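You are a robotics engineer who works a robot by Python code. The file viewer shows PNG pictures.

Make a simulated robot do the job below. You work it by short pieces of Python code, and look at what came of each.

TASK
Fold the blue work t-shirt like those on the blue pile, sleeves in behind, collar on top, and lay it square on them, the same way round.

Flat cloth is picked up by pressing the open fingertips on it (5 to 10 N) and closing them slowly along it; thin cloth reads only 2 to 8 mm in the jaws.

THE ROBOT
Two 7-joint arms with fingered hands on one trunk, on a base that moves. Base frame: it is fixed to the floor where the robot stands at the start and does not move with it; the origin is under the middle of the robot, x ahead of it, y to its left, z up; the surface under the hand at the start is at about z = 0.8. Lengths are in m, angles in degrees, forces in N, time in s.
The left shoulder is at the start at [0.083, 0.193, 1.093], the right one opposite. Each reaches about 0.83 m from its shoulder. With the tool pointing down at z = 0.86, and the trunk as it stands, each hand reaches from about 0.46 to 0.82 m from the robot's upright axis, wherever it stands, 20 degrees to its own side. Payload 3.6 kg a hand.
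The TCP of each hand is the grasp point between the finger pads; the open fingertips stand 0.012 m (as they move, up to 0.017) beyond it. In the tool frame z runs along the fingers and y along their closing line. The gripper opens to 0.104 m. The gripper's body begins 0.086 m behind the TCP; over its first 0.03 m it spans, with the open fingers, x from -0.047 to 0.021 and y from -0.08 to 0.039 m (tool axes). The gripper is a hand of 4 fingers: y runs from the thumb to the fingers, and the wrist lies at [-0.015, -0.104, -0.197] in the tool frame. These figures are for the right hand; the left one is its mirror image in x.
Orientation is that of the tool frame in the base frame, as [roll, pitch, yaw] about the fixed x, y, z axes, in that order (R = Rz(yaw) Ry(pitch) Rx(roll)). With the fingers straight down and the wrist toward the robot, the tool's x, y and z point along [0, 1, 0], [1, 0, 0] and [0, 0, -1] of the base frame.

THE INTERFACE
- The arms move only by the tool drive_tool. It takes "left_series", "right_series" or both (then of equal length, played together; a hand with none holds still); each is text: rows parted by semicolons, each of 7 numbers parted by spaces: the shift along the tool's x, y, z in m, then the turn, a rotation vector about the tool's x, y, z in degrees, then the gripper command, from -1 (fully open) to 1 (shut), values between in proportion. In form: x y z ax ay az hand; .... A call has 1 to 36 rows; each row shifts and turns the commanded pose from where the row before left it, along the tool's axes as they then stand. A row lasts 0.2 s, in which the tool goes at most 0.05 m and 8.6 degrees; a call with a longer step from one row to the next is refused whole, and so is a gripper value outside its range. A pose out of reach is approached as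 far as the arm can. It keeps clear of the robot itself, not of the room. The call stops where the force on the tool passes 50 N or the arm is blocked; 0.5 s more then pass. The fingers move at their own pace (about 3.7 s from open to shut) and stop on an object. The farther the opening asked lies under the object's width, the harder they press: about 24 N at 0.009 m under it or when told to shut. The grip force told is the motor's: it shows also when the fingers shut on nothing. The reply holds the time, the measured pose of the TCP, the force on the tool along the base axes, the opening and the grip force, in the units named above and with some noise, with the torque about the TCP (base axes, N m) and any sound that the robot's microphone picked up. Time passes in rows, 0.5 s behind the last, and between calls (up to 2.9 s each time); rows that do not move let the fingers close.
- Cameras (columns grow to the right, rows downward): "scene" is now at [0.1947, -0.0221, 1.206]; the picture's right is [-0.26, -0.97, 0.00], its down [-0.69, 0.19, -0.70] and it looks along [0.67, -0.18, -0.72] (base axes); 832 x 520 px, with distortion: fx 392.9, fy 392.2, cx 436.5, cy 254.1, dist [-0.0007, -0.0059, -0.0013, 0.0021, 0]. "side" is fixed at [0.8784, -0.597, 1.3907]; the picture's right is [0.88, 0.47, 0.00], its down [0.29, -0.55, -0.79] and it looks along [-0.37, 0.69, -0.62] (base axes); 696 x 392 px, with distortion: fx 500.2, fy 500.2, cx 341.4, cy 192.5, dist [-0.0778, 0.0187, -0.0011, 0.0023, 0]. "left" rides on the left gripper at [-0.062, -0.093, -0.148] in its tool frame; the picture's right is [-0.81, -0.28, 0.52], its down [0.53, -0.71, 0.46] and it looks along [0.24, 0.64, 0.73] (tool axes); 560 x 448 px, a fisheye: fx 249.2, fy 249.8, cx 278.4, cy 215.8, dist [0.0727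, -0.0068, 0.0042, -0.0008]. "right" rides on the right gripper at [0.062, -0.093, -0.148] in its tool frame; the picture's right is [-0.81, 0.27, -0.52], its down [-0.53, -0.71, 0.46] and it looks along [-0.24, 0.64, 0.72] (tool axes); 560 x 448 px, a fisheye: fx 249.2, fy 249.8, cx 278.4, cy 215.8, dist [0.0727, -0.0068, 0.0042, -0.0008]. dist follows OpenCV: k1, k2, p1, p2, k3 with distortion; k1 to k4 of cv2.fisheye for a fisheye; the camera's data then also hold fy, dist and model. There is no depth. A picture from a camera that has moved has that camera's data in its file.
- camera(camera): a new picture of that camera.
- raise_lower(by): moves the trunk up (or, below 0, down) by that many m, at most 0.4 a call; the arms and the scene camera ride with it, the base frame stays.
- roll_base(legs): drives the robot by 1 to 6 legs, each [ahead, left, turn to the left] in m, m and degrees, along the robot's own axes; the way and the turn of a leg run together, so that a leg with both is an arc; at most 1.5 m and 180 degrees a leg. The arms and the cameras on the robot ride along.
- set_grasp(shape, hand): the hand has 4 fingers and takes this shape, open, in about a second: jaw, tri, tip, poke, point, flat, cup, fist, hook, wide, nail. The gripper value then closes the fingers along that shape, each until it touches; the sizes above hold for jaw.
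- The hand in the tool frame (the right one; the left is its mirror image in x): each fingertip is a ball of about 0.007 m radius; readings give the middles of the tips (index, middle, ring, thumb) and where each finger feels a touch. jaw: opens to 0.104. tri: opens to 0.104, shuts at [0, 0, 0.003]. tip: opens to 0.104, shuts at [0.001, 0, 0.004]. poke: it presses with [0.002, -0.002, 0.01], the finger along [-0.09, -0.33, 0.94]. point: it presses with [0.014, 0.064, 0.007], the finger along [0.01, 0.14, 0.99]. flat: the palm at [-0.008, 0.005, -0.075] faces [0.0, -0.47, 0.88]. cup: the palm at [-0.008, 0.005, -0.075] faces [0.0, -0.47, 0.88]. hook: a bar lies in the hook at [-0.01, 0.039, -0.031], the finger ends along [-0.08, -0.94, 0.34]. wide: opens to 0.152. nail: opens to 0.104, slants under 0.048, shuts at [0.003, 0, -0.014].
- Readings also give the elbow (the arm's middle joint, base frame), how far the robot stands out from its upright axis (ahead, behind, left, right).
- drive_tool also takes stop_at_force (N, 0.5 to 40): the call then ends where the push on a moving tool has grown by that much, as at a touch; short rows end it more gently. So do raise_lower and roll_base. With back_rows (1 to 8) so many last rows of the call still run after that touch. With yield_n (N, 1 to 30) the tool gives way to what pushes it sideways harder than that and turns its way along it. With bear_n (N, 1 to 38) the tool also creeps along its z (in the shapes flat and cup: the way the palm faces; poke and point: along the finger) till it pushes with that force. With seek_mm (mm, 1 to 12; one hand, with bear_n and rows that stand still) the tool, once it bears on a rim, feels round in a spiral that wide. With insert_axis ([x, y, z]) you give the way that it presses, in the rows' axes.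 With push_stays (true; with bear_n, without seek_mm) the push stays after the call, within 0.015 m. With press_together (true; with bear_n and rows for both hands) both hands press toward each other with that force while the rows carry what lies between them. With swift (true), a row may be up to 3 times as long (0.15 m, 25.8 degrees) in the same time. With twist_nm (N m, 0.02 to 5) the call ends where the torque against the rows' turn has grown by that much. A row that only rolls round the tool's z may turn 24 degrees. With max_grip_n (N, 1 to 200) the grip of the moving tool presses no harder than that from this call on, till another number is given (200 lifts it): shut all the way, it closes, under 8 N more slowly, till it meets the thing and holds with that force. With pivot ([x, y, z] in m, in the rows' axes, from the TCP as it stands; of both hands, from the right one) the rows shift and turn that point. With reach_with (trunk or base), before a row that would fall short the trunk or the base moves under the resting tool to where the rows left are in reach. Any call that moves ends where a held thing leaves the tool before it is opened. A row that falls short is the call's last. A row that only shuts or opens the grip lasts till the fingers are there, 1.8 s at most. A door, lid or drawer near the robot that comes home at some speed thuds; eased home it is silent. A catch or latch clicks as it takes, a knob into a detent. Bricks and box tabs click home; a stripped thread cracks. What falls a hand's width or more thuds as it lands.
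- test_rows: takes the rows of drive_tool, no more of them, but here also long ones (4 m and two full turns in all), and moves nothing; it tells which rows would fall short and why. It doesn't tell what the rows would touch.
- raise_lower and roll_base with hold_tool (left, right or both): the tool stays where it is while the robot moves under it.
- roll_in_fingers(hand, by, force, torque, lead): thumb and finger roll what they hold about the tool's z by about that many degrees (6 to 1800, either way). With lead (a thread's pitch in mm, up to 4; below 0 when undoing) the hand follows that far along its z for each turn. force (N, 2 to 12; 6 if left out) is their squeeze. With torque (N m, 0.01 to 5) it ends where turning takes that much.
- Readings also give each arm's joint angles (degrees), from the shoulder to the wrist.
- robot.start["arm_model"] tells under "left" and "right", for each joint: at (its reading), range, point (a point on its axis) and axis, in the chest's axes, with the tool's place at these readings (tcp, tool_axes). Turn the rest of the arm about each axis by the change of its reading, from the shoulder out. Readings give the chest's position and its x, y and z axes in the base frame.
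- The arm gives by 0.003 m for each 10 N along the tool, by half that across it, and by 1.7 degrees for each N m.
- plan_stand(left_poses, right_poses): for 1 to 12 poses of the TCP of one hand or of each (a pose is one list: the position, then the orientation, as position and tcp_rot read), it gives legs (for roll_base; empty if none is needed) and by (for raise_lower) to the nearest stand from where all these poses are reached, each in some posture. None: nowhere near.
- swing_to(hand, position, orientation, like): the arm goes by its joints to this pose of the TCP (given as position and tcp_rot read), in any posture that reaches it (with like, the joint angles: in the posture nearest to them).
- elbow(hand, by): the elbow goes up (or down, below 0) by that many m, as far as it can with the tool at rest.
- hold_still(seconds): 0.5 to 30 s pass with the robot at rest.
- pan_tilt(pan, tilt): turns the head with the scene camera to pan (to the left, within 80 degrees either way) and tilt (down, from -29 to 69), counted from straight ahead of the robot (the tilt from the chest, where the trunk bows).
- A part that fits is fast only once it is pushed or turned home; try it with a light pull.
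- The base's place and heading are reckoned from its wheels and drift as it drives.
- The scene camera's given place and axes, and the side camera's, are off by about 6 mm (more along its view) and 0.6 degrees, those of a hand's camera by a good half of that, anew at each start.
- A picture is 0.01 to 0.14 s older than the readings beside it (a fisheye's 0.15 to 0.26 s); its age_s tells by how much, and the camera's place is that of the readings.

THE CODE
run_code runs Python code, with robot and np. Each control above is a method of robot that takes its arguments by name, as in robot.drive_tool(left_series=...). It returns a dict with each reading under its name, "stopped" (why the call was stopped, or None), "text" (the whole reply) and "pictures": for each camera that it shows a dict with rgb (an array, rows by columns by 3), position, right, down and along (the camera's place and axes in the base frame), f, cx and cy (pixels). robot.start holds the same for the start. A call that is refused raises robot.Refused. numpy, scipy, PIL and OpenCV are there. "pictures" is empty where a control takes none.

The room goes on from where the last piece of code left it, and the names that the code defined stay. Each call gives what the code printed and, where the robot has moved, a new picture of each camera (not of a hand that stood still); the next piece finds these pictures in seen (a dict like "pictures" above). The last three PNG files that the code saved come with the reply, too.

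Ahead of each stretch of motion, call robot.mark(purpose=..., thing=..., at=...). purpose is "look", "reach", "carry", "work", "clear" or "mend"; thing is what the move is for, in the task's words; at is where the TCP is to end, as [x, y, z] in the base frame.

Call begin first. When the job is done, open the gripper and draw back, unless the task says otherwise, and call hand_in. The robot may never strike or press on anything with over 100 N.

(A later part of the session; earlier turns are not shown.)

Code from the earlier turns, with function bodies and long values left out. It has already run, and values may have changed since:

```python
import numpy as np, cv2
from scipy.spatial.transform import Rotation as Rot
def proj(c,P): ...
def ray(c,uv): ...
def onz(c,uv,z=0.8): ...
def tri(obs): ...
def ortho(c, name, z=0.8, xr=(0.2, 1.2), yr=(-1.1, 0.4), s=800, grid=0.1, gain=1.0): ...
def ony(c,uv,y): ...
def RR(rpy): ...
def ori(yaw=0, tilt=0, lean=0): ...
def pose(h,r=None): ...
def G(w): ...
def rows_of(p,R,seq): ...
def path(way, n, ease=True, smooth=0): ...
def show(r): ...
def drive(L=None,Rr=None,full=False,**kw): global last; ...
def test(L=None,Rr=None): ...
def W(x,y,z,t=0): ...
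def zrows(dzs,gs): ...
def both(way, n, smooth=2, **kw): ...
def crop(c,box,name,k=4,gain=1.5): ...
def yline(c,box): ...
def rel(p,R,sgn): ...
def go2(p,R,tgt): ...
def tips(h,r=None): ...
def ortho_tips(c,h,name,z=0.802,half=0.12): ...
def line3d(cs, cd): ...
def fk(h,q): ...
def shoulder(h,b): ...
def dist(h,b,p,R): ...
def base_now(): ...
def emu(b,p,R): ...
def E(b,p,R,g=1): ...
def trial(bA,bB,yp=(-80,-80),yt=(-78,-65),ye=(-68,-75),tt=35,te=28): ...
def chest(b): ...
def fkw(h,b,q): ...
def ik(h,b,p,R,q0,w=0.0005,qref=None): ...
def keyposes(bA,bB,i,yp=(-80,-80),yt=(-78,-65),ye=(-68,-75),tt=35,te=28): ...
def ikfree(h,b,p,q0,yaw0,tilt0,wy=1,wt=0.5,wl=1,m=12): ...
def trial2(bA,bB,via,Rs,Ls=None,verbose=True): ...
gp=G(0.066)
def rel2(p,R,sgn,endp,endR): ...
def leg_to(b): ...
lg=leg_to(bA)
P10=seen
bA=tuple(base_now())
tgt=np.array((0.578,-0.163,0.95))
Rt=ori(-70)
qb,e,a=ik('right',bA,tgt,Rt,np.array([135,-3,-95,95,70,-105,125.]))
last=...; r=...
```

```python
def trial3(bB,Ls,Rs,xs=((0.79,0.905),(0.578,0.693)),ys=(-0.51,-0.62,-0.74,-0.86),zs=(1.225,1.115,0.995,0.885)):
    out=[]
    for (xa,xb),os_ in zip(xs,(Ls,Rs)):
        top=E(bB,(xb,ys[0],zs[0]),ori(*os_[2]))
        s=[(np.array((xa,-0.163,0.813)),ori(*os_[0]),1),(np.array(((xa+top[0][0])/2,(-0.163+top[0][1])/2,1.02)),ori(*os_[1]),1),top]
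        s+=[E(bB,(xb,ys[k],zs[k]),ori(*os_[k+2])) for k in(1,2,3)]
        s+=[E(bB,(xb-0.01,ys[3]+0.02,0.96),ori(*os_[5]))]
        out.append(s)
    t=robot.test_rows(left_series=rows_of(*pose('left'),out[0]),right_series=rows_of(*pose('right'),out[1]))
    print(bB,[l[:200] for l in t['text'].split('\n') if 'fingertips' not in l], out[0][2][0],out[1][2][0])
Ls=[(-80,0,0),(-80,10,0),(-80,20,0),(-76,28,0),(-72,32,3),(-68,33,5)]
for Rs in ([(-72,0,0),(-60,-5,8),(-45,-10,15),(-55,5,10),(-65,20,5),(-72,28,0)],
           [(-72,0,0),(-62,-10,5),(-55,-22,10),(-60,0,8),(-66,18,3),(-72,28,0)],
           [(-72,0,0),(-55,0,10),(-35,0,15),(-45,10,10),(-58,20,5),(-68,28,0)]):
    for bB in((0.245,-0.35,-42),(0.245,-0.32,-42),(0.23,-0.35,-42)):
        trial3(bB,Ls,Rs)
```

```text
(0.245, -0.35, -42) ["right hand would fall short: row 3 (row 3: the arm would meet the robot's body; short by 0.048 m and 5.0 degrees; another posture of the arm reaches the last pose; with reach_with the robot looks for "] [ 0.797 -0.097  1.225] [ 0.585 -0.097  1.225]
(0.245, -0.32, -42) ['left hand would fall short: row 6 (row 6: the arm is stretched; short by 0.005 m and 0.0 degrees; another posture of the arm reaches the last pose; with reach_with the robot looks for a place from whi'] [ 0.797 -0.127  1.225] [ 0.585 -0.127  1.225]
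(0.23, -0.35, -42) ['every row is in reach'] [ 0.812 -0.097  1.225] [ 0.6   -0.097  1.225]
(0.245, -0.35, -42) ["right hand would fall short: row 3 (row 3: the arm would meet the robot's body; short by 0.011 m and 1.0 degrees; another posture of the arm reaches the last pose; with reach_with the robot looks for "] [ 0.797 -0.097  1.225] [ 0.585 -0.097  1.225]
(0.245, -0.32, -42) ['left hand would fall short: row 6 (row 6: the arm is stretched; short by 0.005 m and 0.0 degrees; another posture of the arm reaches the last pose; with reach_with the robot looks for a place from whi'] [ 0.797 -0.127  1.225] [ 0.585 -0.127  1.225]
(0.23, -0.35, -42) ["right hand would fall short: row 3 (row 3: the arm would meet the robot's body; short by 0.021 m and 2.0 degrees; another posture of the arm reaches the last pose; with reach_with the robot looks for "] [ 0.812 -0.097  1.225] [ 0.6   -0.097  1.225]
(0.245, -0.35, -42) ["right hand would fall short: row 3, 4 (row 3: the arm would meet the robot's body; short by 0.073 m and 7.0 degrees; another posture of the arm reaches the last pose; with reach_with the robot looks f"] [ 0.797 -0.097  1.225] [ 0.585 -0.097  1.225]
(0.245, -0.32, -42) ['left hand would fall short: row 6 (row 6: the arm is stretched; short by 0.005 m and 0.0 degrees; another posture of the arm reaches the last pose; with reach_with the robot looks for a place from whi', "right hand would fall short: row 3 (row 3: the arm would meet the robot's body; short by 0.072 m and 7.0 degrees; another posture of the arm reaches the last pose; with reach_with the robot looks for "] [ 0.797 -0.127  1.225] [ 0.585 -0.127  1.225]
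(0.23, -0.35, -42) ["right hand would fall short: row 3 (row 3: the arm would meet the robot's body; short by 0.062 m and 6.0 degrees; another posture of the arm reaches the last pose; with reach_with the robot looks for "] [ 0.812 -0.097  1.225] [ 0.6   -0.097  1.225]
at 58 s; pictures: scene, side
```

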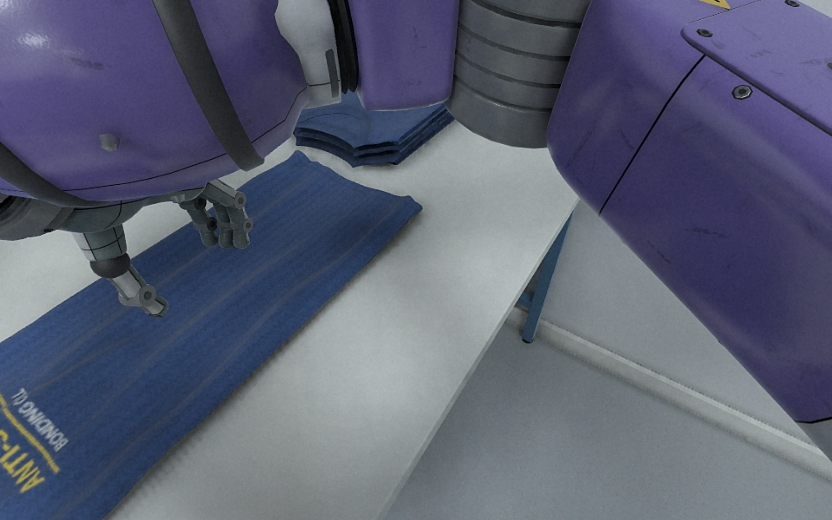

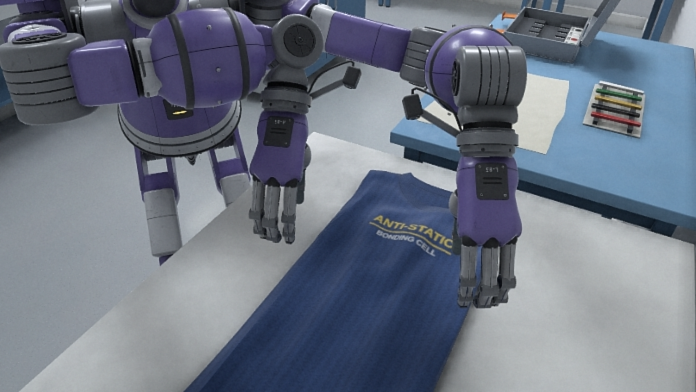

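```python
import itertools,re
def trial4(bB,Ls,Rs,xs=((0.79,0.905),(0.578,0.693)),ys=(-0.51,-0.62,-0.74,-0.86),zs=(1.225,1.115,0.995,0.885)):
    out=[]
    for (xa,xb),os_ in zip(xs,(Ls,Rs)):
        top=E(bB,(xb,ys[0],zs[0]),ori(*os_[2]))
        s=[(np.array((xa,-0.163,0.813)),ori(*os_[0]),1),(np.array(((xa+top[0][0])/2,(-0.163+top[0][1])/2,1.02)),ori(*os_[1]),1),top]
        s+=[E(bB,(xb,ys[k],zs[k]),ori(*os_[k+2])) for k in(1,2,3)]
        out.append(s)
    t=robot.test_rows(left_series=rows_of(*pose('left'),out[0]),right_series=rows_of(*pose('right'),out[1]))
    ls=[l for l in t['text'].split('\n') if 'fingertips' not in l]
    return ' | '.join('ok' if 'every' in l else l[0]+':'+re.search(r'\(row (\d+): (.{0,34})',l).group(0)[5:]+re.search(r'short by [\d.]+',l).group(0)[8:] for l in ls)
Ls=[(-80,0,0),(-80,10,0),(-80,20,0),(-76,28,0),(-70,32,4),(-63,34,7)]
for top in[(-45,-10,15),(-45,-15,5),(-45,-20,0),(-55,-20,0),(-55,-10,5),(-35,-15,0),(-60,-30,0),(-50,-5,0)]:
    mid=tuple((np.array(top)+(-72,0,0))/2)
    e=np.array((-72,28,0));t=np.array(top)
    Rs=[(-72,0,0),mid,top,tuple(t+(e-t)*0.35),tuple(t+(e-t)*0.72),tuple(e)]
    for bB in((0.225,-0.345,-42),(0.225,-0.355,-38)):
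        print(top,bB,trial4(bB,Ls,Rs,zs=(1.24,1.115,0.995,0.885)))
```

```text
(-45, -10, 15) (0.225, -0.345, -42) ok
(-45, -10, 15) (0.225, -0.355, -38) ok
(-45, -15, 5) (0.225, -0.345, -42) r:3: the arm would meet the robot's bod 0.043
(-45, -15, 5) (0.225, -0.355, -38) r:3: the arm would meet the robot's bod 0.032
(-45, -20, 0) (0.225, -0.345, -42) r:3: the arm would meet the robot's bod 0.067
(-45, -20, 0) (0.225, -0.355, -38) r:3: the arm would meet the robot's bod 0.055
(-55, -20, 0) (0.225, -0.345, -42) r:3: the arm would meet the robot's bod 0.078
(-55, -20, 0) (0.225, -0.355, -38) r:3: the arm would meet the robot's bod 0.066
(-55, -10, 5) (0.225, -0.345, -42) r:3: the arm would meet the robot's bod 0.045
(-55, -10, 5) (0.225, -0.355, -38) r:3: the arm would meet the robot's bod 0.044
(-35, -15, 0) (0.225, -0.345, -42) r:3: the arm would meet the robot's bod 0.056
(-35, -15, 0) (0.225, -0.355, -38) r:3: the arm would meet the robot's bod 0.044
(-60, -30, 0) (0.225, -0.345, -42) r:3: the arm would meet the robot's bod 0.078
(-60, -30, 0) (0.225, -0.355, -38) r:3: the arm would meet the robot's bod 0.077
(-50, -5, 0) (0.225, -0.345, -42) r:3: the arm would meet the robot's bod 0.056
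(-50, -5, 0) (0.225, -0.355, -38) r:3: the arm would meet the robot's bod 0.055
at 58 s; pictures: scene, side
```

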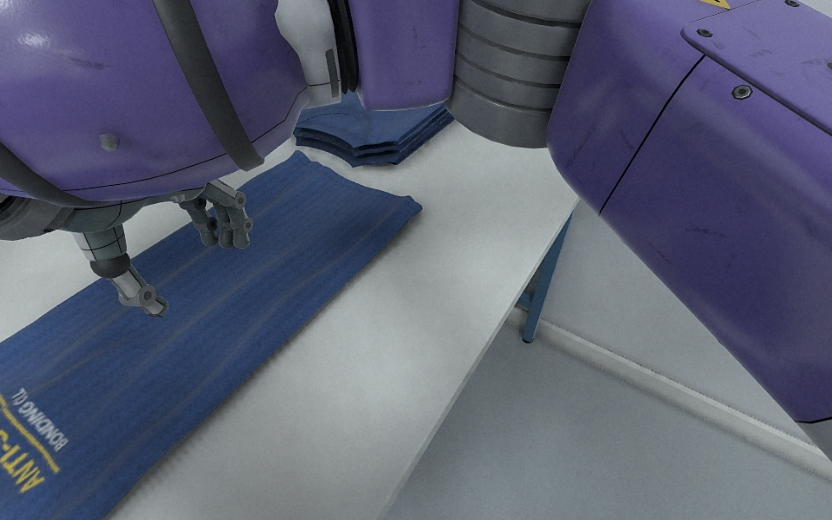

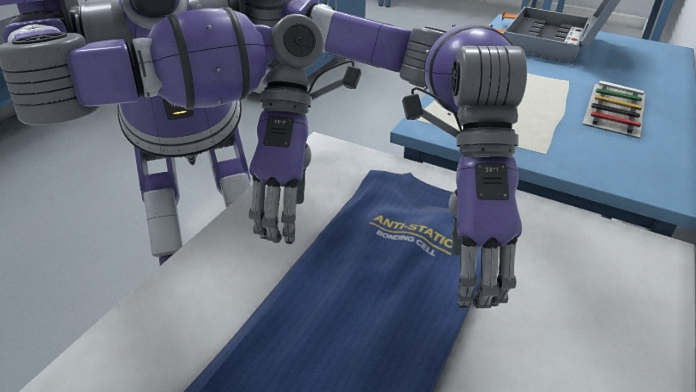

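```python
for top in[(-45,-10,22),(-50,-10,28),(-55,-15,25),(-60,-10,30),(-60,-20,30),(-50,0,25),(-45,5,25),(-65,-5,35)]:
    mid=tuple((np.array(top)+(-72,0,0))/2)
    e=np.array((-72,28,0));t=np.array(top)
    Rs=[(-72,0,0),mid,top,tuple(t+(e-t)*0.35),tuple(t+(e-t)*0.72),tuple(e)]
    for bB in((0.225,-0.35,-40),(0.24,-0.36,-40)):
        print(top,bB,trial4(bB,Ls,Rs,zs=(1.25,1.115,0.995,0.885),ys=(-0.50,-0.62,-0.74,-0.87)))
```

```text
(-45, -10, 22) (0.225, -0.35, -40) l:6: the arm is stretched; short by 0.0 0.004 | r:3: the arm would meet the robot's bod 0.023
(-45, -10, 22) (0.24, -0.36, -40) r:3: the arm would meet the robot's bod 0.079
(-50, -10, 28) (0.225, -0.35, -40) l:6: the arm is stretched; short by 0.0 0.004 | r:3: the arm would meet the robot's bod 0.057
(-50, -10, 28) (0.24, -0.36, -40) r:3: the arm would meet the robot's bod 0.093
(-55, -15, 25) (0.225, -0.35, -40) l:6: the arm is stretched; short by 0.0 0.004 | r:3: the arm would meet the robot's bod 0.009
(-55, -15, 25) (0.24, -0.36, -40) r:3: the arm would meet the robot's bod 0.081
(-60, -10, 30) (0.225, -0.35, -40) l:6: the arm is stretched; short by 0.0 0.004 | r:3: the arm would meet the robot's bod 0.081
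(-60, -10, 30) (0.24, -0.36, -40) r:3: the arm would meet the robot's bod 0.093
(-60, -20, 30) (0.225, -0.35, -40) l:6: the arm is stretched; short by 0.0 0.004
(-60, -20, 30) (0.24, -0.36, -40) r:3: the arm would meet the robot's bod 0.058
(-50, 0, 25) (0.225, -0.35, -40) l:6: the arm is stretched; short by 0.0 0.004 | r:3: the arm would meet the robot's bod 0.093
(-50, 0, 25) (0.24, -0.36, -40) r:3: the arm would meet the robot's bod 0.105
(-45, 5, 25) (0.225, -0.35, -40) l:6: the arm is stretched; short by 0.0 0.004 | r:3: the arm would meet the robot's bod 0.102
(-45, 5, 25) (0.24, -0.36, -40) r:3: the arm would meet the robot's bod 0.115
(-65, -5, 35) (0.225, -0.35, -40) l:6: the arm is stretched; short by 0.0 0.004 | r:3: the arm would meet the robot's bod 0.091
(-65, -5, 35) (0.24, -0.36, -40) r:3: the arm would meet the robot's bod 0.103
at 58 s; pictures: scene, side
```

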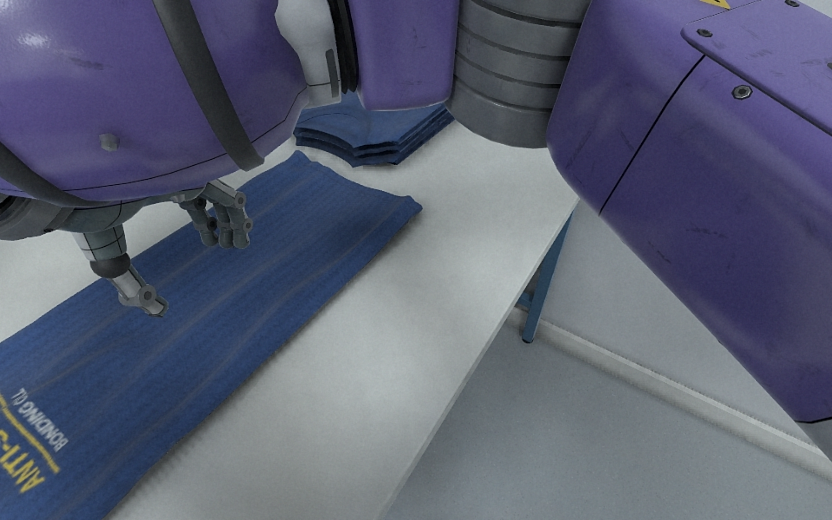

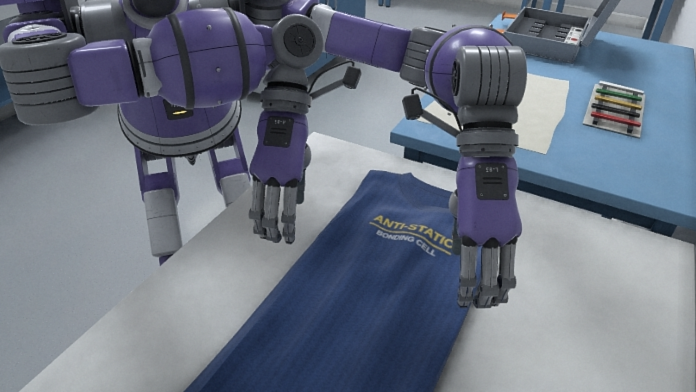

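```python
def trial5(bB,bC,Ls,Rs,xs=((0.79,0.905),(0.578,0.693)),ztop=1.24):
    out=[]
    for (xa,xb),o in zip(xs,(Ls,Rs)):
        top=E(bB,(xb,-0.505,ztop),ori(*o[1]))
        s=[(np.array((xa,-0.163,0.813)),ori(*o[0]),1),top,E(bB,(xb,-0.66,1.07),ori(*o[2])),E(bC,(xb,-0.66,1.07),ori(*o[2])),E(bC,(xb,-0.86,0.885),ori(*o[3])),E(bC,(xb,-0.85,0.95),ori(*o[3]))]
        out.append(s)
    t=robot.test_rows(left_series=rows_of(*pose('left'),out[0]),right_series=rows_of(*pose('right'),out[1]))
    ls=[l for l in t['text'].split('\n') if 'fingertips' not in l]
    return ' | '.join('ok' if 'every' in l else l[0]+':'+re.search(r'\(row (\d+): (.{0,34})',l).group(0)[5:]+re.search(r'short by [\d.]+',l).group(0)[8:] for l in ls),out[1][1][0]
Ls=[(-80,0,0),(-78,15,0),(-75,18,3),(-75,12,6)]
for bB in((0.20,-0.31,-42),(0.20,-0.28,-42),(0.21,-0.29,-42)):
  for bC in((0.255,-0.40,-46),(0.255,-0.41,-42)):
    for Rs in([(-72,0,0),(-55,-15,18),(-62,-3,10),(-75,10,0)],[(-72,0,0),(-65,-20,20),(-68,-8,10),(-75,5,0)]):
        print(bB,bC,Rs[1],trial5(bB,bC,Ls,Rs))
```

```text
(0.2, -0.31, -42) (0.255, -0.4, -46) (-55, -15, 18) ('ok', array([ 0.63 , -0.132,  1.24 ]))
(0.2, -0.31, -42) (0.255, -0.4, -46) (-65, -20, 20) ('ok', array([ 0.63 , -0.132,  1.24 ]))
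(0.2, -0.31, -42) (0.255, -0.41, -42) (-55, -15, 18) ('ok', array([ 0.63 , -0.132,  1.24 ]))
(0.2, -0.31, -42) (0.255, -0.41, -42) (-65, -20, 20) ('ok', array([ 0.63 , -0.132,  1.24 ]))
(0.2, -0.28, -42) (0.255, -0.4, -46) (-55, -15, 18) ('l:2: the arm is stretched; short by 0.0 0.008', array([ 0.63 , -0.162,  1.24 ]))
(0.2, -0.28, -42) (0.255, -0.4, -46) (-65, -20, 20) ('l:2: the arm is stretched; short by 0.0 0.008', array([ 0.63 , -0.162,  1.24 ]))
(0.2, -0.28, -42) (0.255, -0.41, -42) (-55, -15, 18) ('l:2: the arm is stretched; short by 0.0 0.008', array([ 0.63 , -0.162,  1.24 ]))
(0.2, -0.28, -42) (0.255, -0.41, -42) (-65, -20, 20) ('l:2: the arm is stretched; short by 0.0 0.008', array([ 0.63 , -0.162,  1.24 ]))
(0.21, -0.29, -42) (0.255, -0.4, -46) (-55, -15, 18) ('ok', array([ 0.62 , -0.152,  1.24 ]))
(0.21, -0.29, -42) (0.255, -0.4, -46) (-65, -20, 20) ('ok', array([ 0.62 , -0.152,  1.24 ]))
(0.21, -0.29, -42) (0.255, -0.41, -42) (-55, -15, 18) ('ok', array([ 0.62 , -0.152,  1.24 ]))
(0.21, -0.29, -42) (0.255, -0.41, -42) (-65, -20, 20) ('ok', array([ 0.62 , -0.152,  1.24 ]))
at 58 s; pictures: scene, side
```

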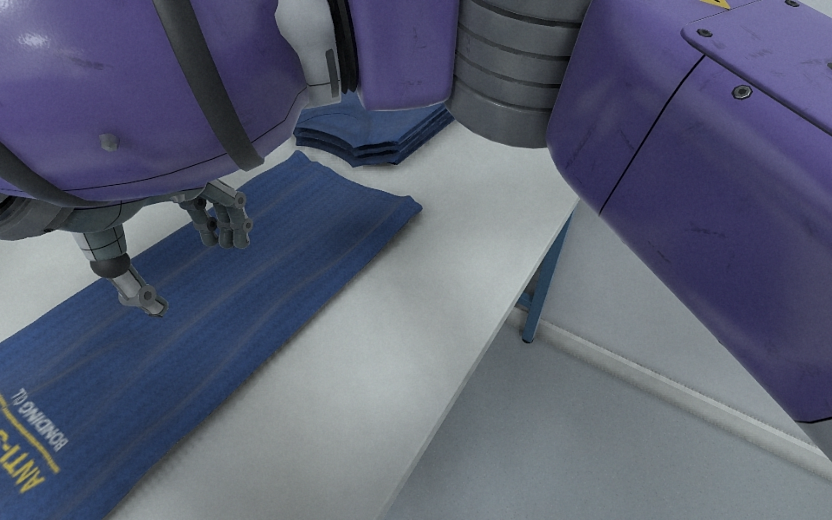

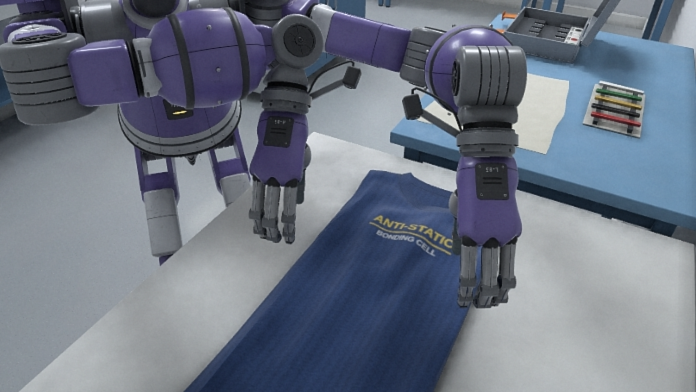

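```python
robot.mark(purpose="reach",thing="blue work t-shirt, cross fold line",at=[0.791,-0.163,0.82])
pl,Rl=pose('left');pr,Rr_=pose('right')
L=path([(pl,Rl,gp),([0.793,-0.163,0.875],ori(-80),gp),([0.791,-0.163,0.845],ori(-80),gp)],9,smooth=1)
Q=path([(pr,Rr_,gp),([0.579,-0.163,0.875],ori(-75),gp),([0.579,-0.163,0.845],ori(-75),gp)],9,smooth=1)
r=drive(L,Q)
ortho_tips(robot.camera(camera='left')['pictures']['left'],'left','a.png',z=0.812)
ortho_tips(robot.camera(camera='right')['pictures']['right'],'right','b.png',z=0.812)
```

```text
t 59.8 stopped: None base [0.1374, 0.0637, -42.1] chest [0.1879, 0.0194, 1.1028]
left [0.7912, -0.1632, 0.845] [-179.9, -0.2, 9.9] F [0.2, 0.1, 0.0] w 0.0648 gf 0.1 elb [0.631, 0.183, 1.012] q [97.5, 50.6, -57.4, 77.0, 83.2, -62.7, -19.7]
right [0.5789, -0.1631, 0.8447] [-179.9, 0.0, 15.0] F [0.2, -0.8, -0.2] w 0.0646 gf 0.1 elb [0.348, -0.282, 1.08] q [121.6, -8.7, -97.7, 87.6, 60.1, -105.9, 127.3]
at 60 s; pictures: scene, right, left, side, a.png, b.png
```

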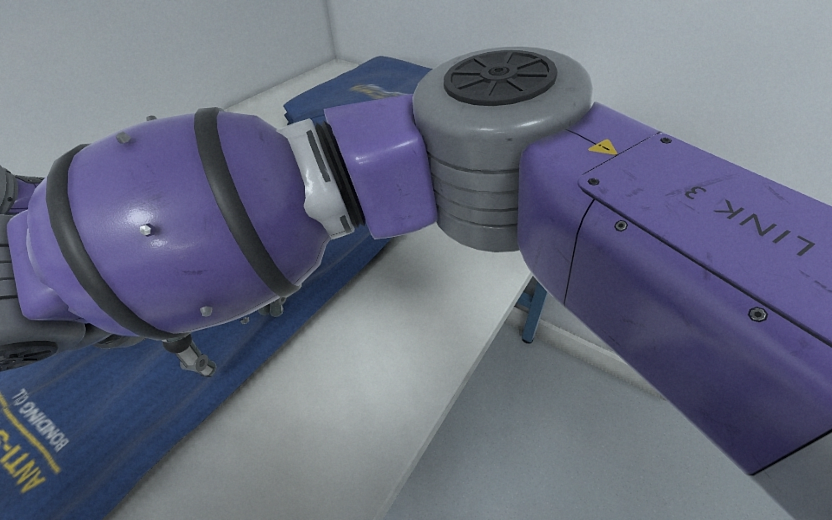

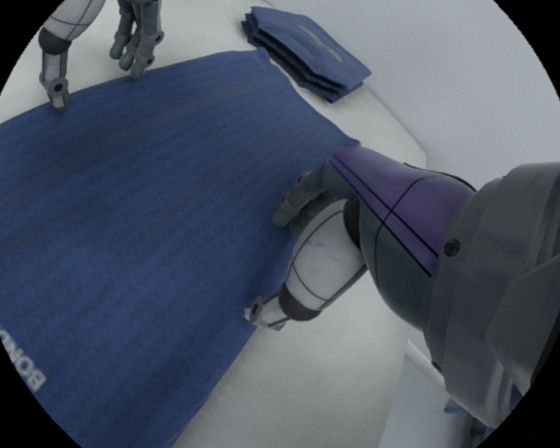

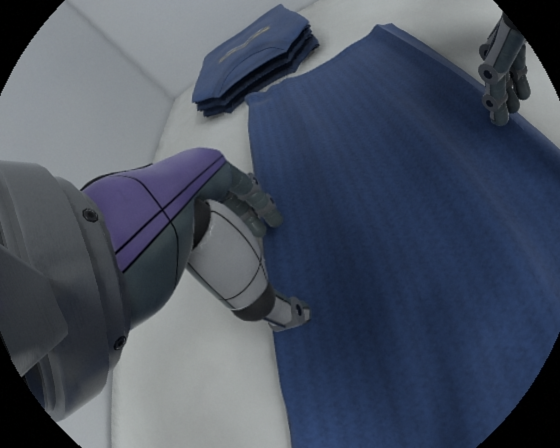

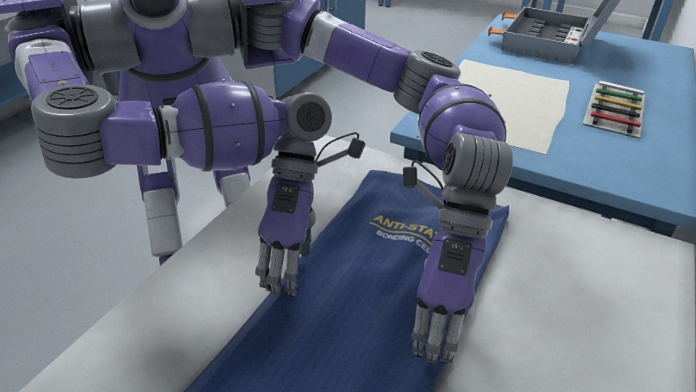

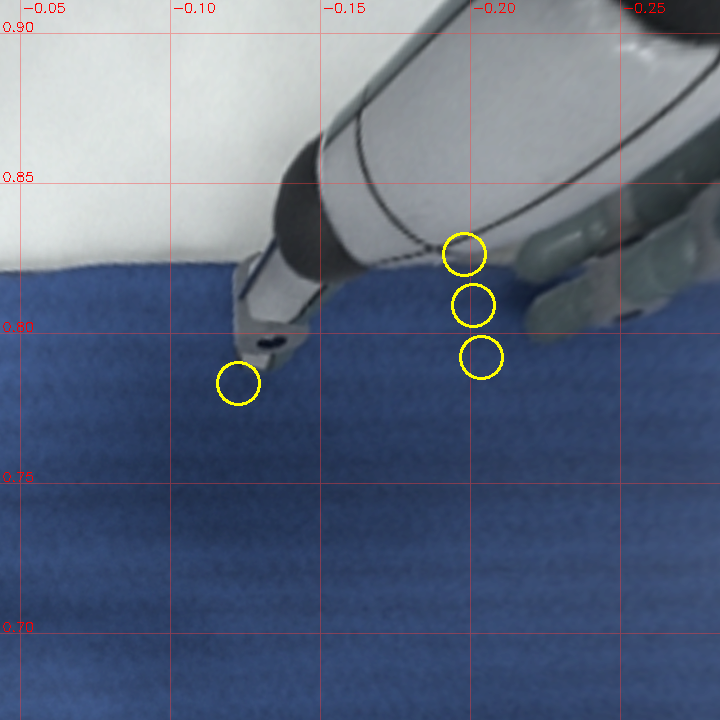

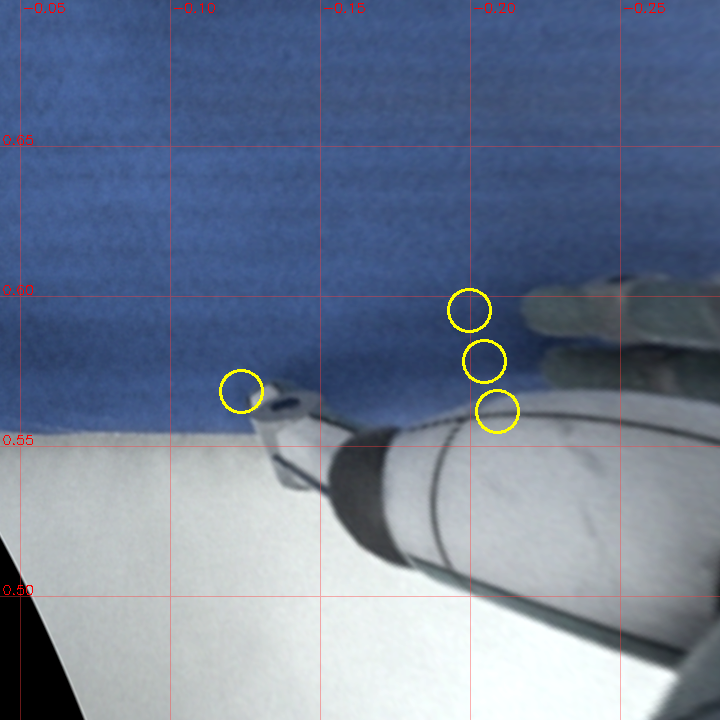

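```python
robot.mark(purpose="reach",thing="blue work t-shirt, pinch the cross fold line",at=[0.789,-0.163,0.816])
pl,Rl=pose('left');pr,Rr_=pose('right')
def down(p,R,dx):
    s=[(p+[dx*0.6,0,-0.008],R,gp),(p+[dx,0,-0.014],R,gp),(p+[dx,0,-0.017],R,gp)]
    return s+[s[-1]]*5
r=drive(down(pl,Rl,-0.002),down(pr,Rr_,0.006),bear_n=8)
assert r['left_ft_force'][2]>4 and r['right_ft_force'][2]>4
gs=list(np.linspace(gp,1,15)[1:])
s='; '.join('0 0 0 0 0 0 %.3f'%g for g in gs)+'; 0 0 0 0 0 0 1'
r=robot.drive_tool(left_series=s,right_series=s,bear_n=8);last={**last,**r};show(r)
print(r['left_fingertips'],r['right_fingertips'])
```

```text
t 61.9 stopped: None base [0.1374, 0.0637, -42.1] chest [0.187, 0.0198, 1.103]
left [0.789, -0.1638, 0.8153] [179.7, -0.4, 10.0] F [1.2, 0.8, 8.0] w 0.068 gf 0.0 elb [0.627, 0.184, 0.999] q [94.0, 50.1, -57.4, 76.4, 82.2, -59.0, -20.8]
right [0.5847, -0.1627, 0.8153] [179.9, -0.1, 15.0] F [0.1, -1.2, 8.1] w 0.0688 gf 2.3 elb [0.35, -0.275, 1.062] q [118.4, -10.0, -100.1, 84.4, 57.1, -103.4, 127.1]
t 71.2 stopped: None base [0.1374, 0.0637, -42.1] chest [0.1868, 0.0198, 1.103]
left [0.7884, -0.1643, 0.8149] [179.6, -0.2, 9.9] F [0.0, -0.3, 8.5] w 0.0099 gf 24.3 elb [0.627, 0.184, 0.998] q [93.8, 50.0, -57.2, 76.2, 82.4, -59.0, -21.0]
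right [0.5854, -0.1632, 0.8143] [179.7, -0.1, 15.0] F [-1.0, -1.6, 10.0] w 0.0095 gf 24.2 elb [0.35, -0.275, 1.061] q [118.1, -10.1, -100.1, 84.1, 56.6, -103.5, 127.0]
[[-0.0057, 0.0131, 0.0039], [0.0101, 0.0118, 0.0031], [0.0271, 0.0108, 0.0008], [0.0002, -0.0085, 0.0009]] [[0.0051, 0.0114, 0.0036], [-0.0114, 0.0116, 0.0034], [-0.0286, 0.0095, 0.0009], [0.0024, -0.0069, 0.0003]]
at 71 s; pictures: scene, right, left, side
```

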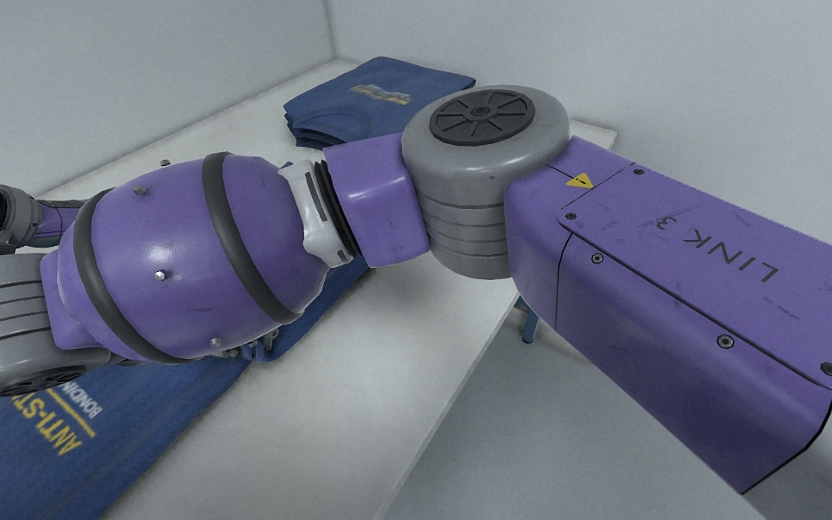

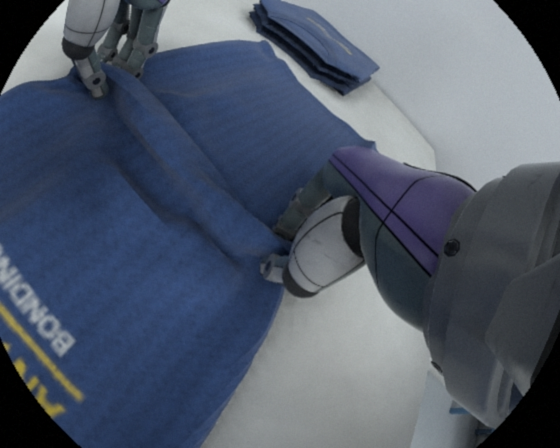

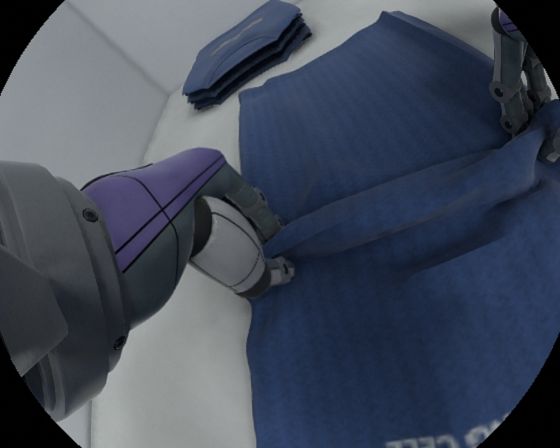

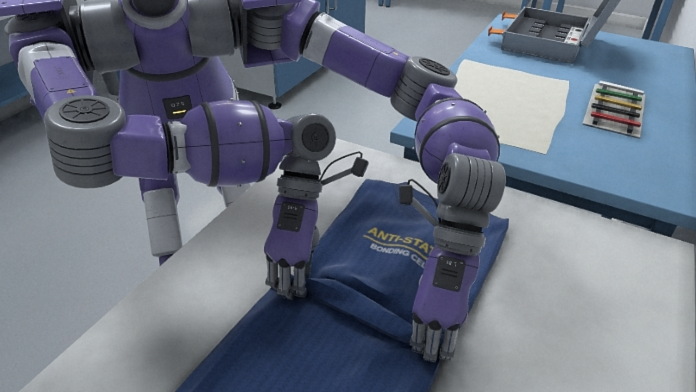

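```python
robot.mark(purpose="work",thing="fold the hem half in behind the collar half",at=[0.835,-0.135,1.23])
pl,Rl=pose('left');pr,Rr_=pose('right')
L=path([(pl,Rl,1),([0.7895,-0.158,0.87],ori(-80),1),([0.792,-0.135,1.0],ori(-79,5),1)],13,smooth=1)
Q=path([(pr,Rr_,1),([0.5845,-0.157,0.87],ori(-75),1),([0.585,-0.134,1.0],ori(-70,-8,8),1)],13,smooth=1)
t=test(L,Q)
if 'every row is in reach' in t['text']: r=drive(L,Q)
```

```text
every row is in reach
left fingertips at the last pose, as now bent (base frame): [[0.791, -0.149, 0.991], [0.807, -0.145, 0.992], [0.822, -0.139, 0.994], [0.792, -0.128, 0.992]]
right fingertips at the last pose, as now bent (base frame): [[0.596, -0.143, 0.992], [0.578, -0.149, 0.989], [0.562, -0.152, 0.99], [0.585, -0.127, 0.997]]
t 74.5 stopped: None base [0.1373, 0.0637, -42.1] chest [0.1879, 0.0194, 1.1031]
left [0.7927, -0.1354, 0.9936] [175.7, 0.1, 10.8] F [-0.9, 0.2, -0.3] w 0.0065 gf 24.2 elb [0.637, 0.202, 1.062] q [108.9, 55.3, -50.2, 81.1, 88.2, -76.3, -15.9]
right [0.5846, -0.1351, 0.9956] [-171.4, -8.0, 19.8] F [1.2, -0.3, -0.2] w 0.0059 gf 24.1 elb [0.321, -0.292, 1.199] q [143.2, -3.8, -89.7, 90.8, 81.9, -97.7, 123.0]
at 75 s; pictures: scene, right, left, side
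```

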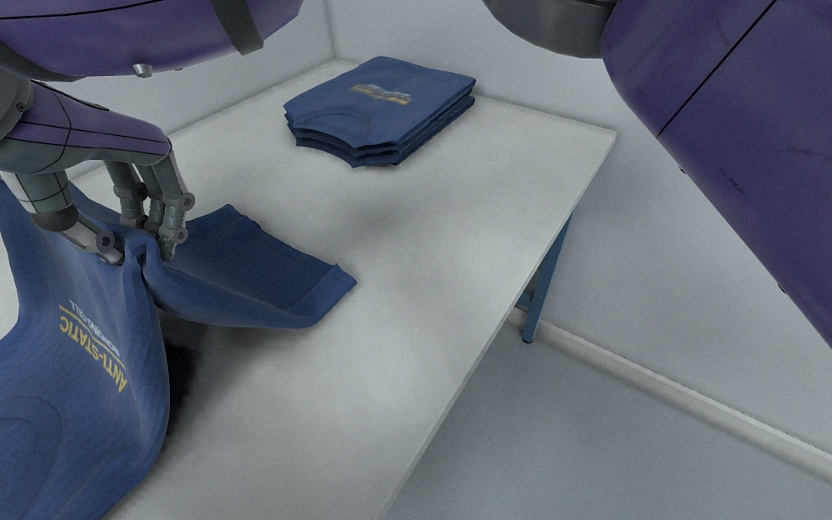

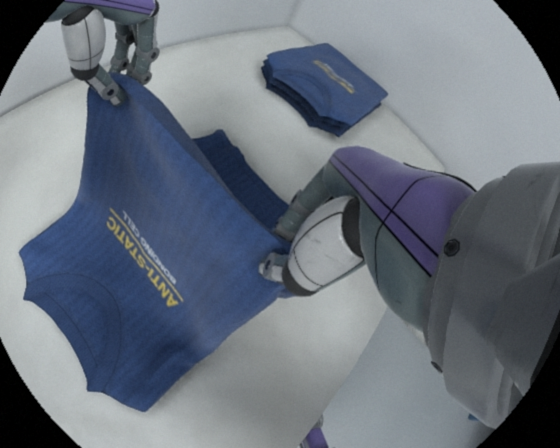

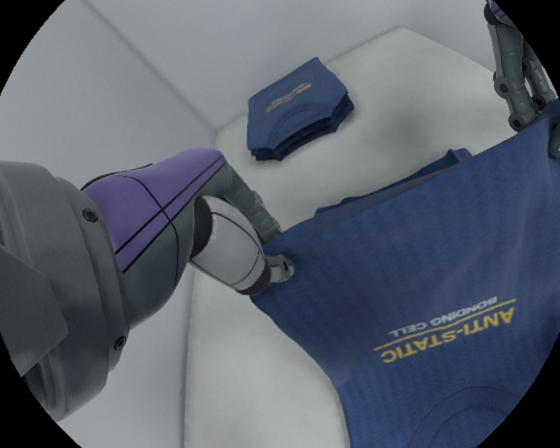

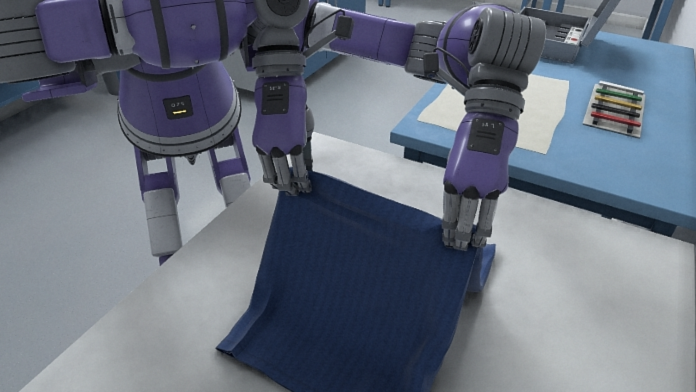

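```python
pl,Rl=pose('left');pr,Rr_=pose('right')
L=path([(pl,Rl,1),([0.803,-0.135,1.12],ori(-79,10),1),([0.836,-0.135,1.225],ori(-78,15),1)],17,smooth=2)
Q=path([(pr,Rr_,1),([0.595,-0.135,1.12],ori(-67,-16,15),1),([0.628,-0.135,1.225],ori(-65,-20,20),1)],17,smooth=2)
t=test(L,Q)
if 'every row is in reach' in t['text']: r=drive(L,Q)
```

```text
every row is in reach
left fingertips at the last pose, as now bent (base frame): [[0.836, -0.148, 1.225], [0.849, -0.143, 1.225], [0.864, -0.135, 1.226], [0.835, -0.128, 1.222]]
right fingertips at the last pose, as now bent (base frame): [[0.638, -0.141, 1.22], [0.624, -0.146, 1.216], [0.607, -0.15, 1.214], [0.626, -0.128, 1.228]]
t 81.1 stopped: None base [0.1373, 0.0637, -42.1] chest [0.1879, 0.0193, 1.1034]
left [0.8363, -0.1339, 1.2252] [164.9, 0.1, 12.3] F [-1.4, 0.2, -0.5] w 0.0063 gf 24.2 elb [0.621, 0.117, 1.201] q [143.2, 36.9, -47.7, 37.3, 84.7, -91.6, -30.7]
right [0.6271, -0.134, 1.2256] [-160.1, -20.1, 25.1] F [1.3, -0.2, 0.0] w 0.0059 gf 23.3 elb [0.304, -0.237, 1.276] q [158.6, -9.8, -72.0, 49.0, 93.8, -100.0, 90.0]
at 81 s; pictures: scene, right, left, side
```

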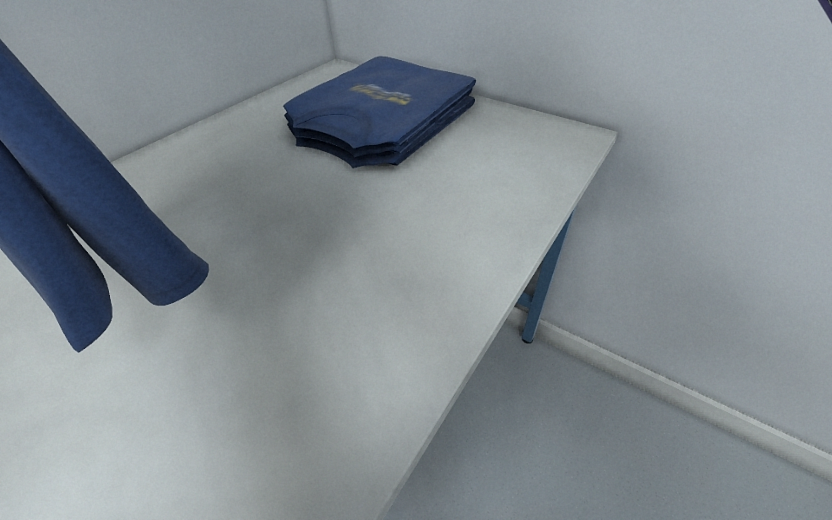

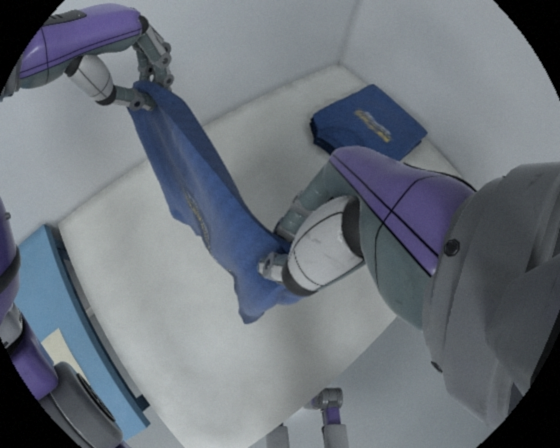

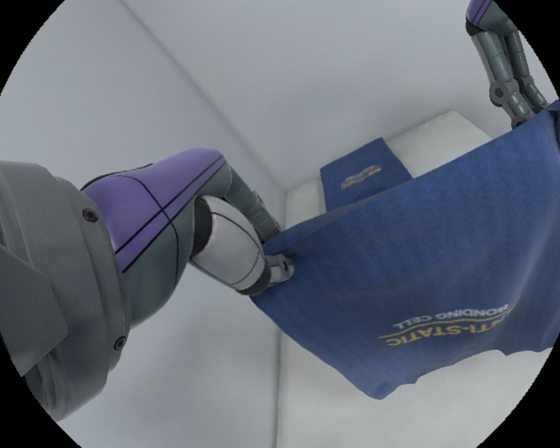

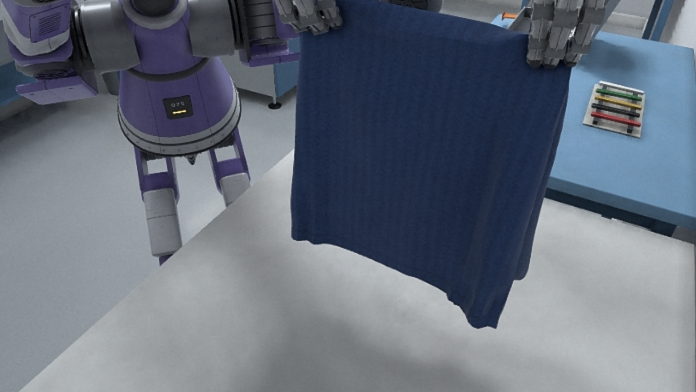

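```python
P11=seen
crop(P11['scene'],(0,30,260,380),'a.png',3,2.0)
crop(P11['side'],(270,0,600,350),'b.png',3,2.2)
crop(P11['left'],(230,90,560,420),'c.png',3,1.8)
def onx(c,uv,x):
    d=ray(c,uv); t=(x-c['position'][0])/d[:,0]
    return c['position']+d*t[:,None]
print('scene near edges x=.60',onx(P11['scene'],[(79,352),(111,312),(158,305),(208,268)],0.60))
print('hem near',tri([(P11['scene'],(195,292)),(P11['side'],(293,239))]))
print('collar side near corner',tri([(P11['scene'],(79,352)),(P11['right'],(246,323))]))
print('far shoulder',tri([(P11['left'],(378,399)),(P11['right'],(173,217))]))
for y in(-0.19,-0.21): print(y,ony(P11['side'],[(293,239),(380,262),(470,325),(496,327)],y))
for y in(-0.10,-0.12): print(y,ony(P11['left'],[(378,399),(415,382),(507,355),(460,358)],y))
```

```text
scene near edges x=.60 [[ 0.6   -0.062  0.925]
 [ 0.6   -0.097  0.94 ]
 [ 0.6   -0.126  0.917]
 [ 0.6   -0.179  0.918]]
hem near (array([ 0.583, -0.165,  0.908]), [np.float64(15.3), np.float64(9.1)])
collar side near corner (array([ 0.6  , -0.066,  0.925]), [np.float64(6.0), np.float64(2.0)])
far shoulder (array([ 0.862, -0.072,  0.917]), [np.float64(1.0), np.float64(0.7)])
-0.19 [[ 0.588 -0.19   0.92 ]
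 [ 0.717 -0.19   0.939]
 [ 0.841 -0.19   0.887]
 [ 0.87  -0.19   0.902]]
-0.21 [[ 0.602 -0.21   0.944]
 [ 0.725 -0.21   0.961]
 [ 0.843 -0.21   0.912]
 [ 0.871 -0.21   0.926]]
-0.1 [[ 0.93  -0.1    0.659]
 [ 0.814 -0.1    0.815]
 [ 0.636 -0.1    0.79 ]
 [ 0.728 -0.1    0.924]]
-0.12 [[ 0.976 -0.12   0.485]
 [ 0.83  -0.12   0.68 ]
 [ 0.608 -0.12   0.649]
 [ 0.723 -0.12   0.817]]
at 81 s; pictures: a.png, b.png, c.png
```

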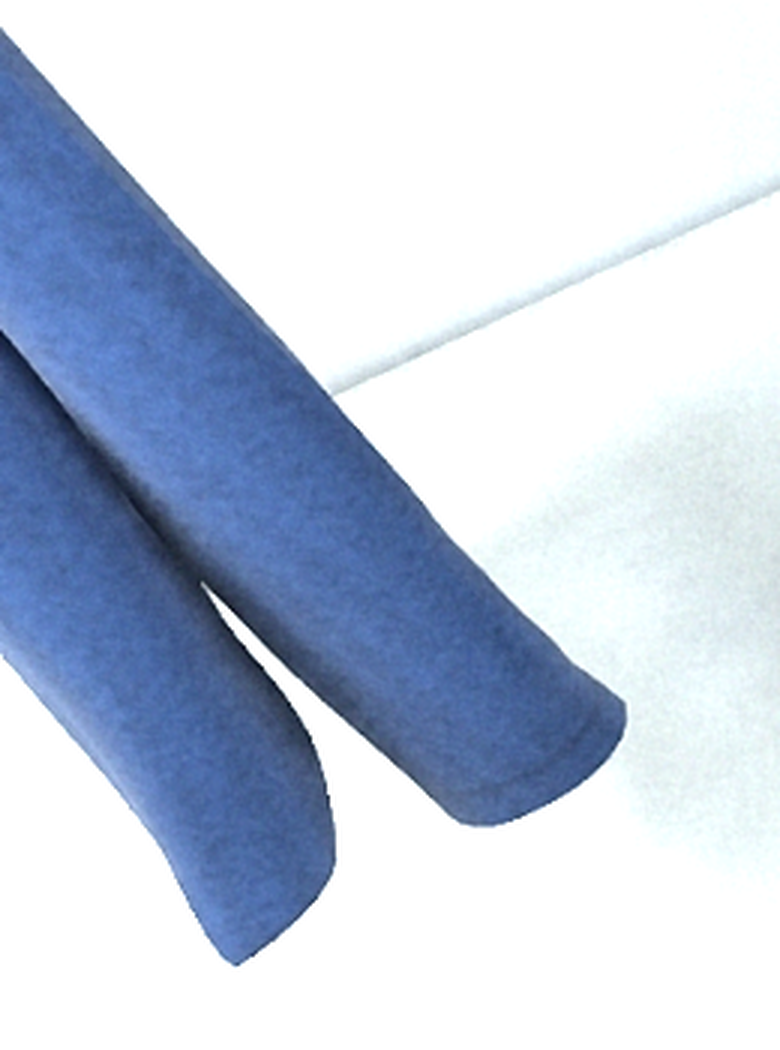

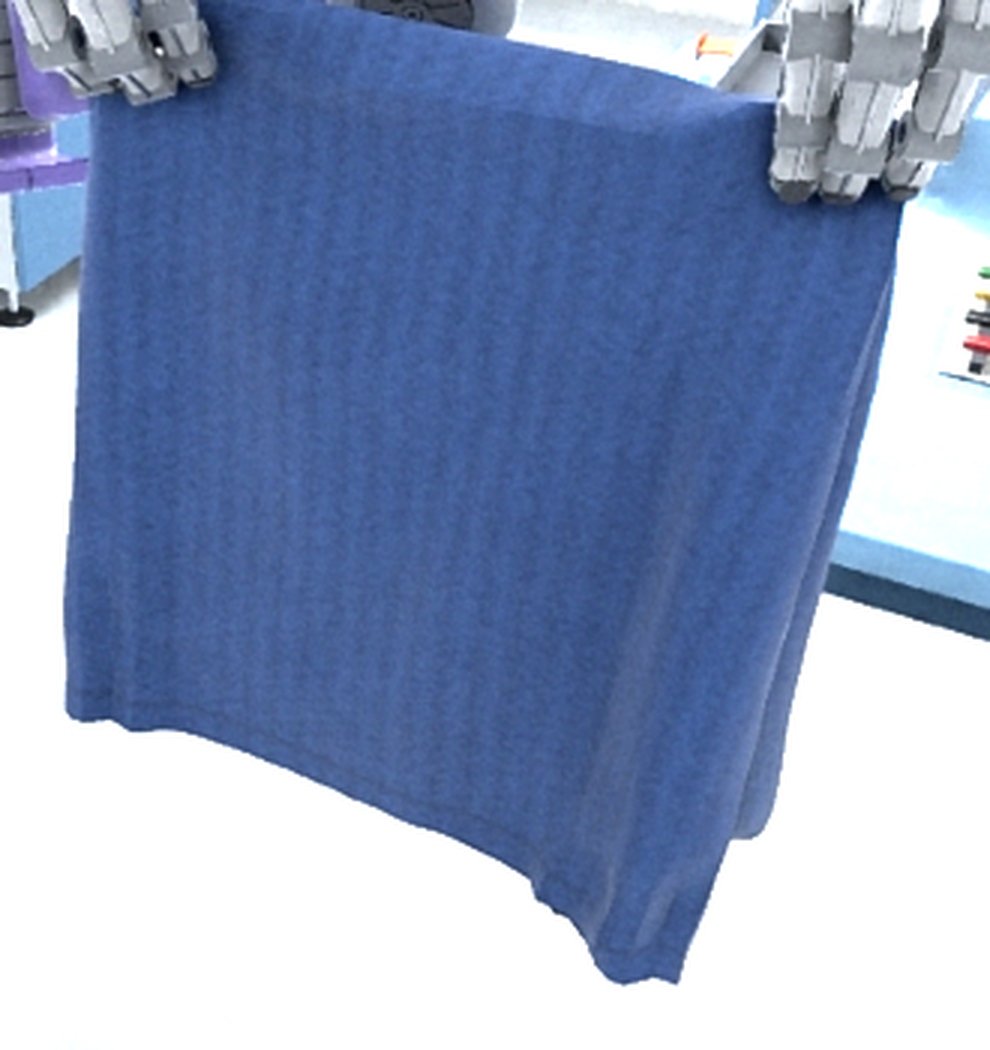

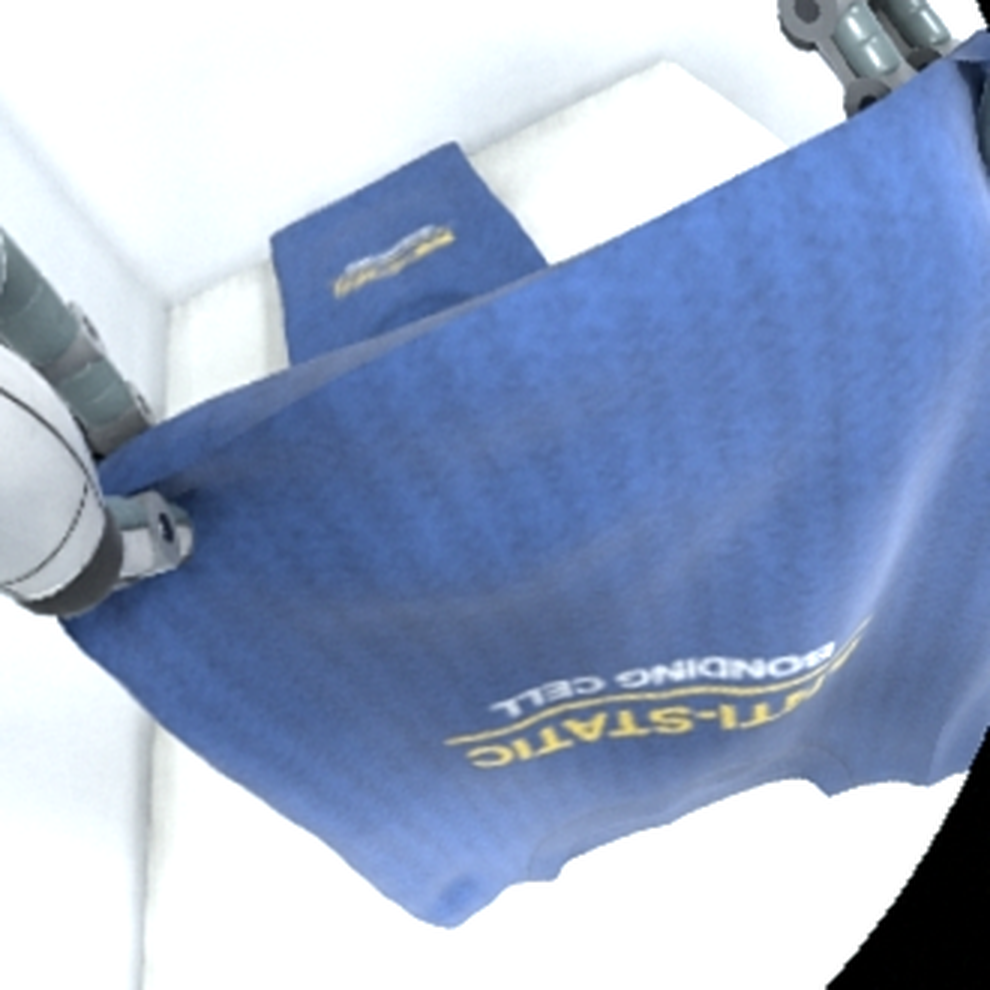

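```python
b=base_now()
bB=(b[0]+0.064,b[1]-0.362,b[2])
robot.mark(purpose="carry",thing="folded blue work t-shirt to the blue pile",at=[0.90,-0.496,1.225])
r=robot.roll_base(legs=[leg_to(bB)]);last={**last,**r};show(r);print(r['stands out'])
```

```text
t 85.0 stopped: None base [0.1982, -0.2918, -41.7] chest [0.2533, -0.3388, 1.103]
left [0.9026, -0.4889, 1.225] [164.8, 0.1, 12.6] F [-1.2, 0.3, -0.5] w 0.0063 gf 23.9 elb [0.686, -0.238, 1.201] q [143.3, 36.9, -47.7, 37.3, 84.6, -91.5, -30.6]
right [0.6941, -0.4905, 1.2257] [-160.1, -20.1, 25.3] F [1.0, -0.3, 0.2] w 0.0059 gf 24.2 elb [0.379, -0.594, 1.265] q [155.8, -11.1, -65.5, 48.5, 86.7, -103.3, 89.7]
[0.7, 0.28, 0.5, 0.26]
at 85 s; pictures: scene, right, left, side
```

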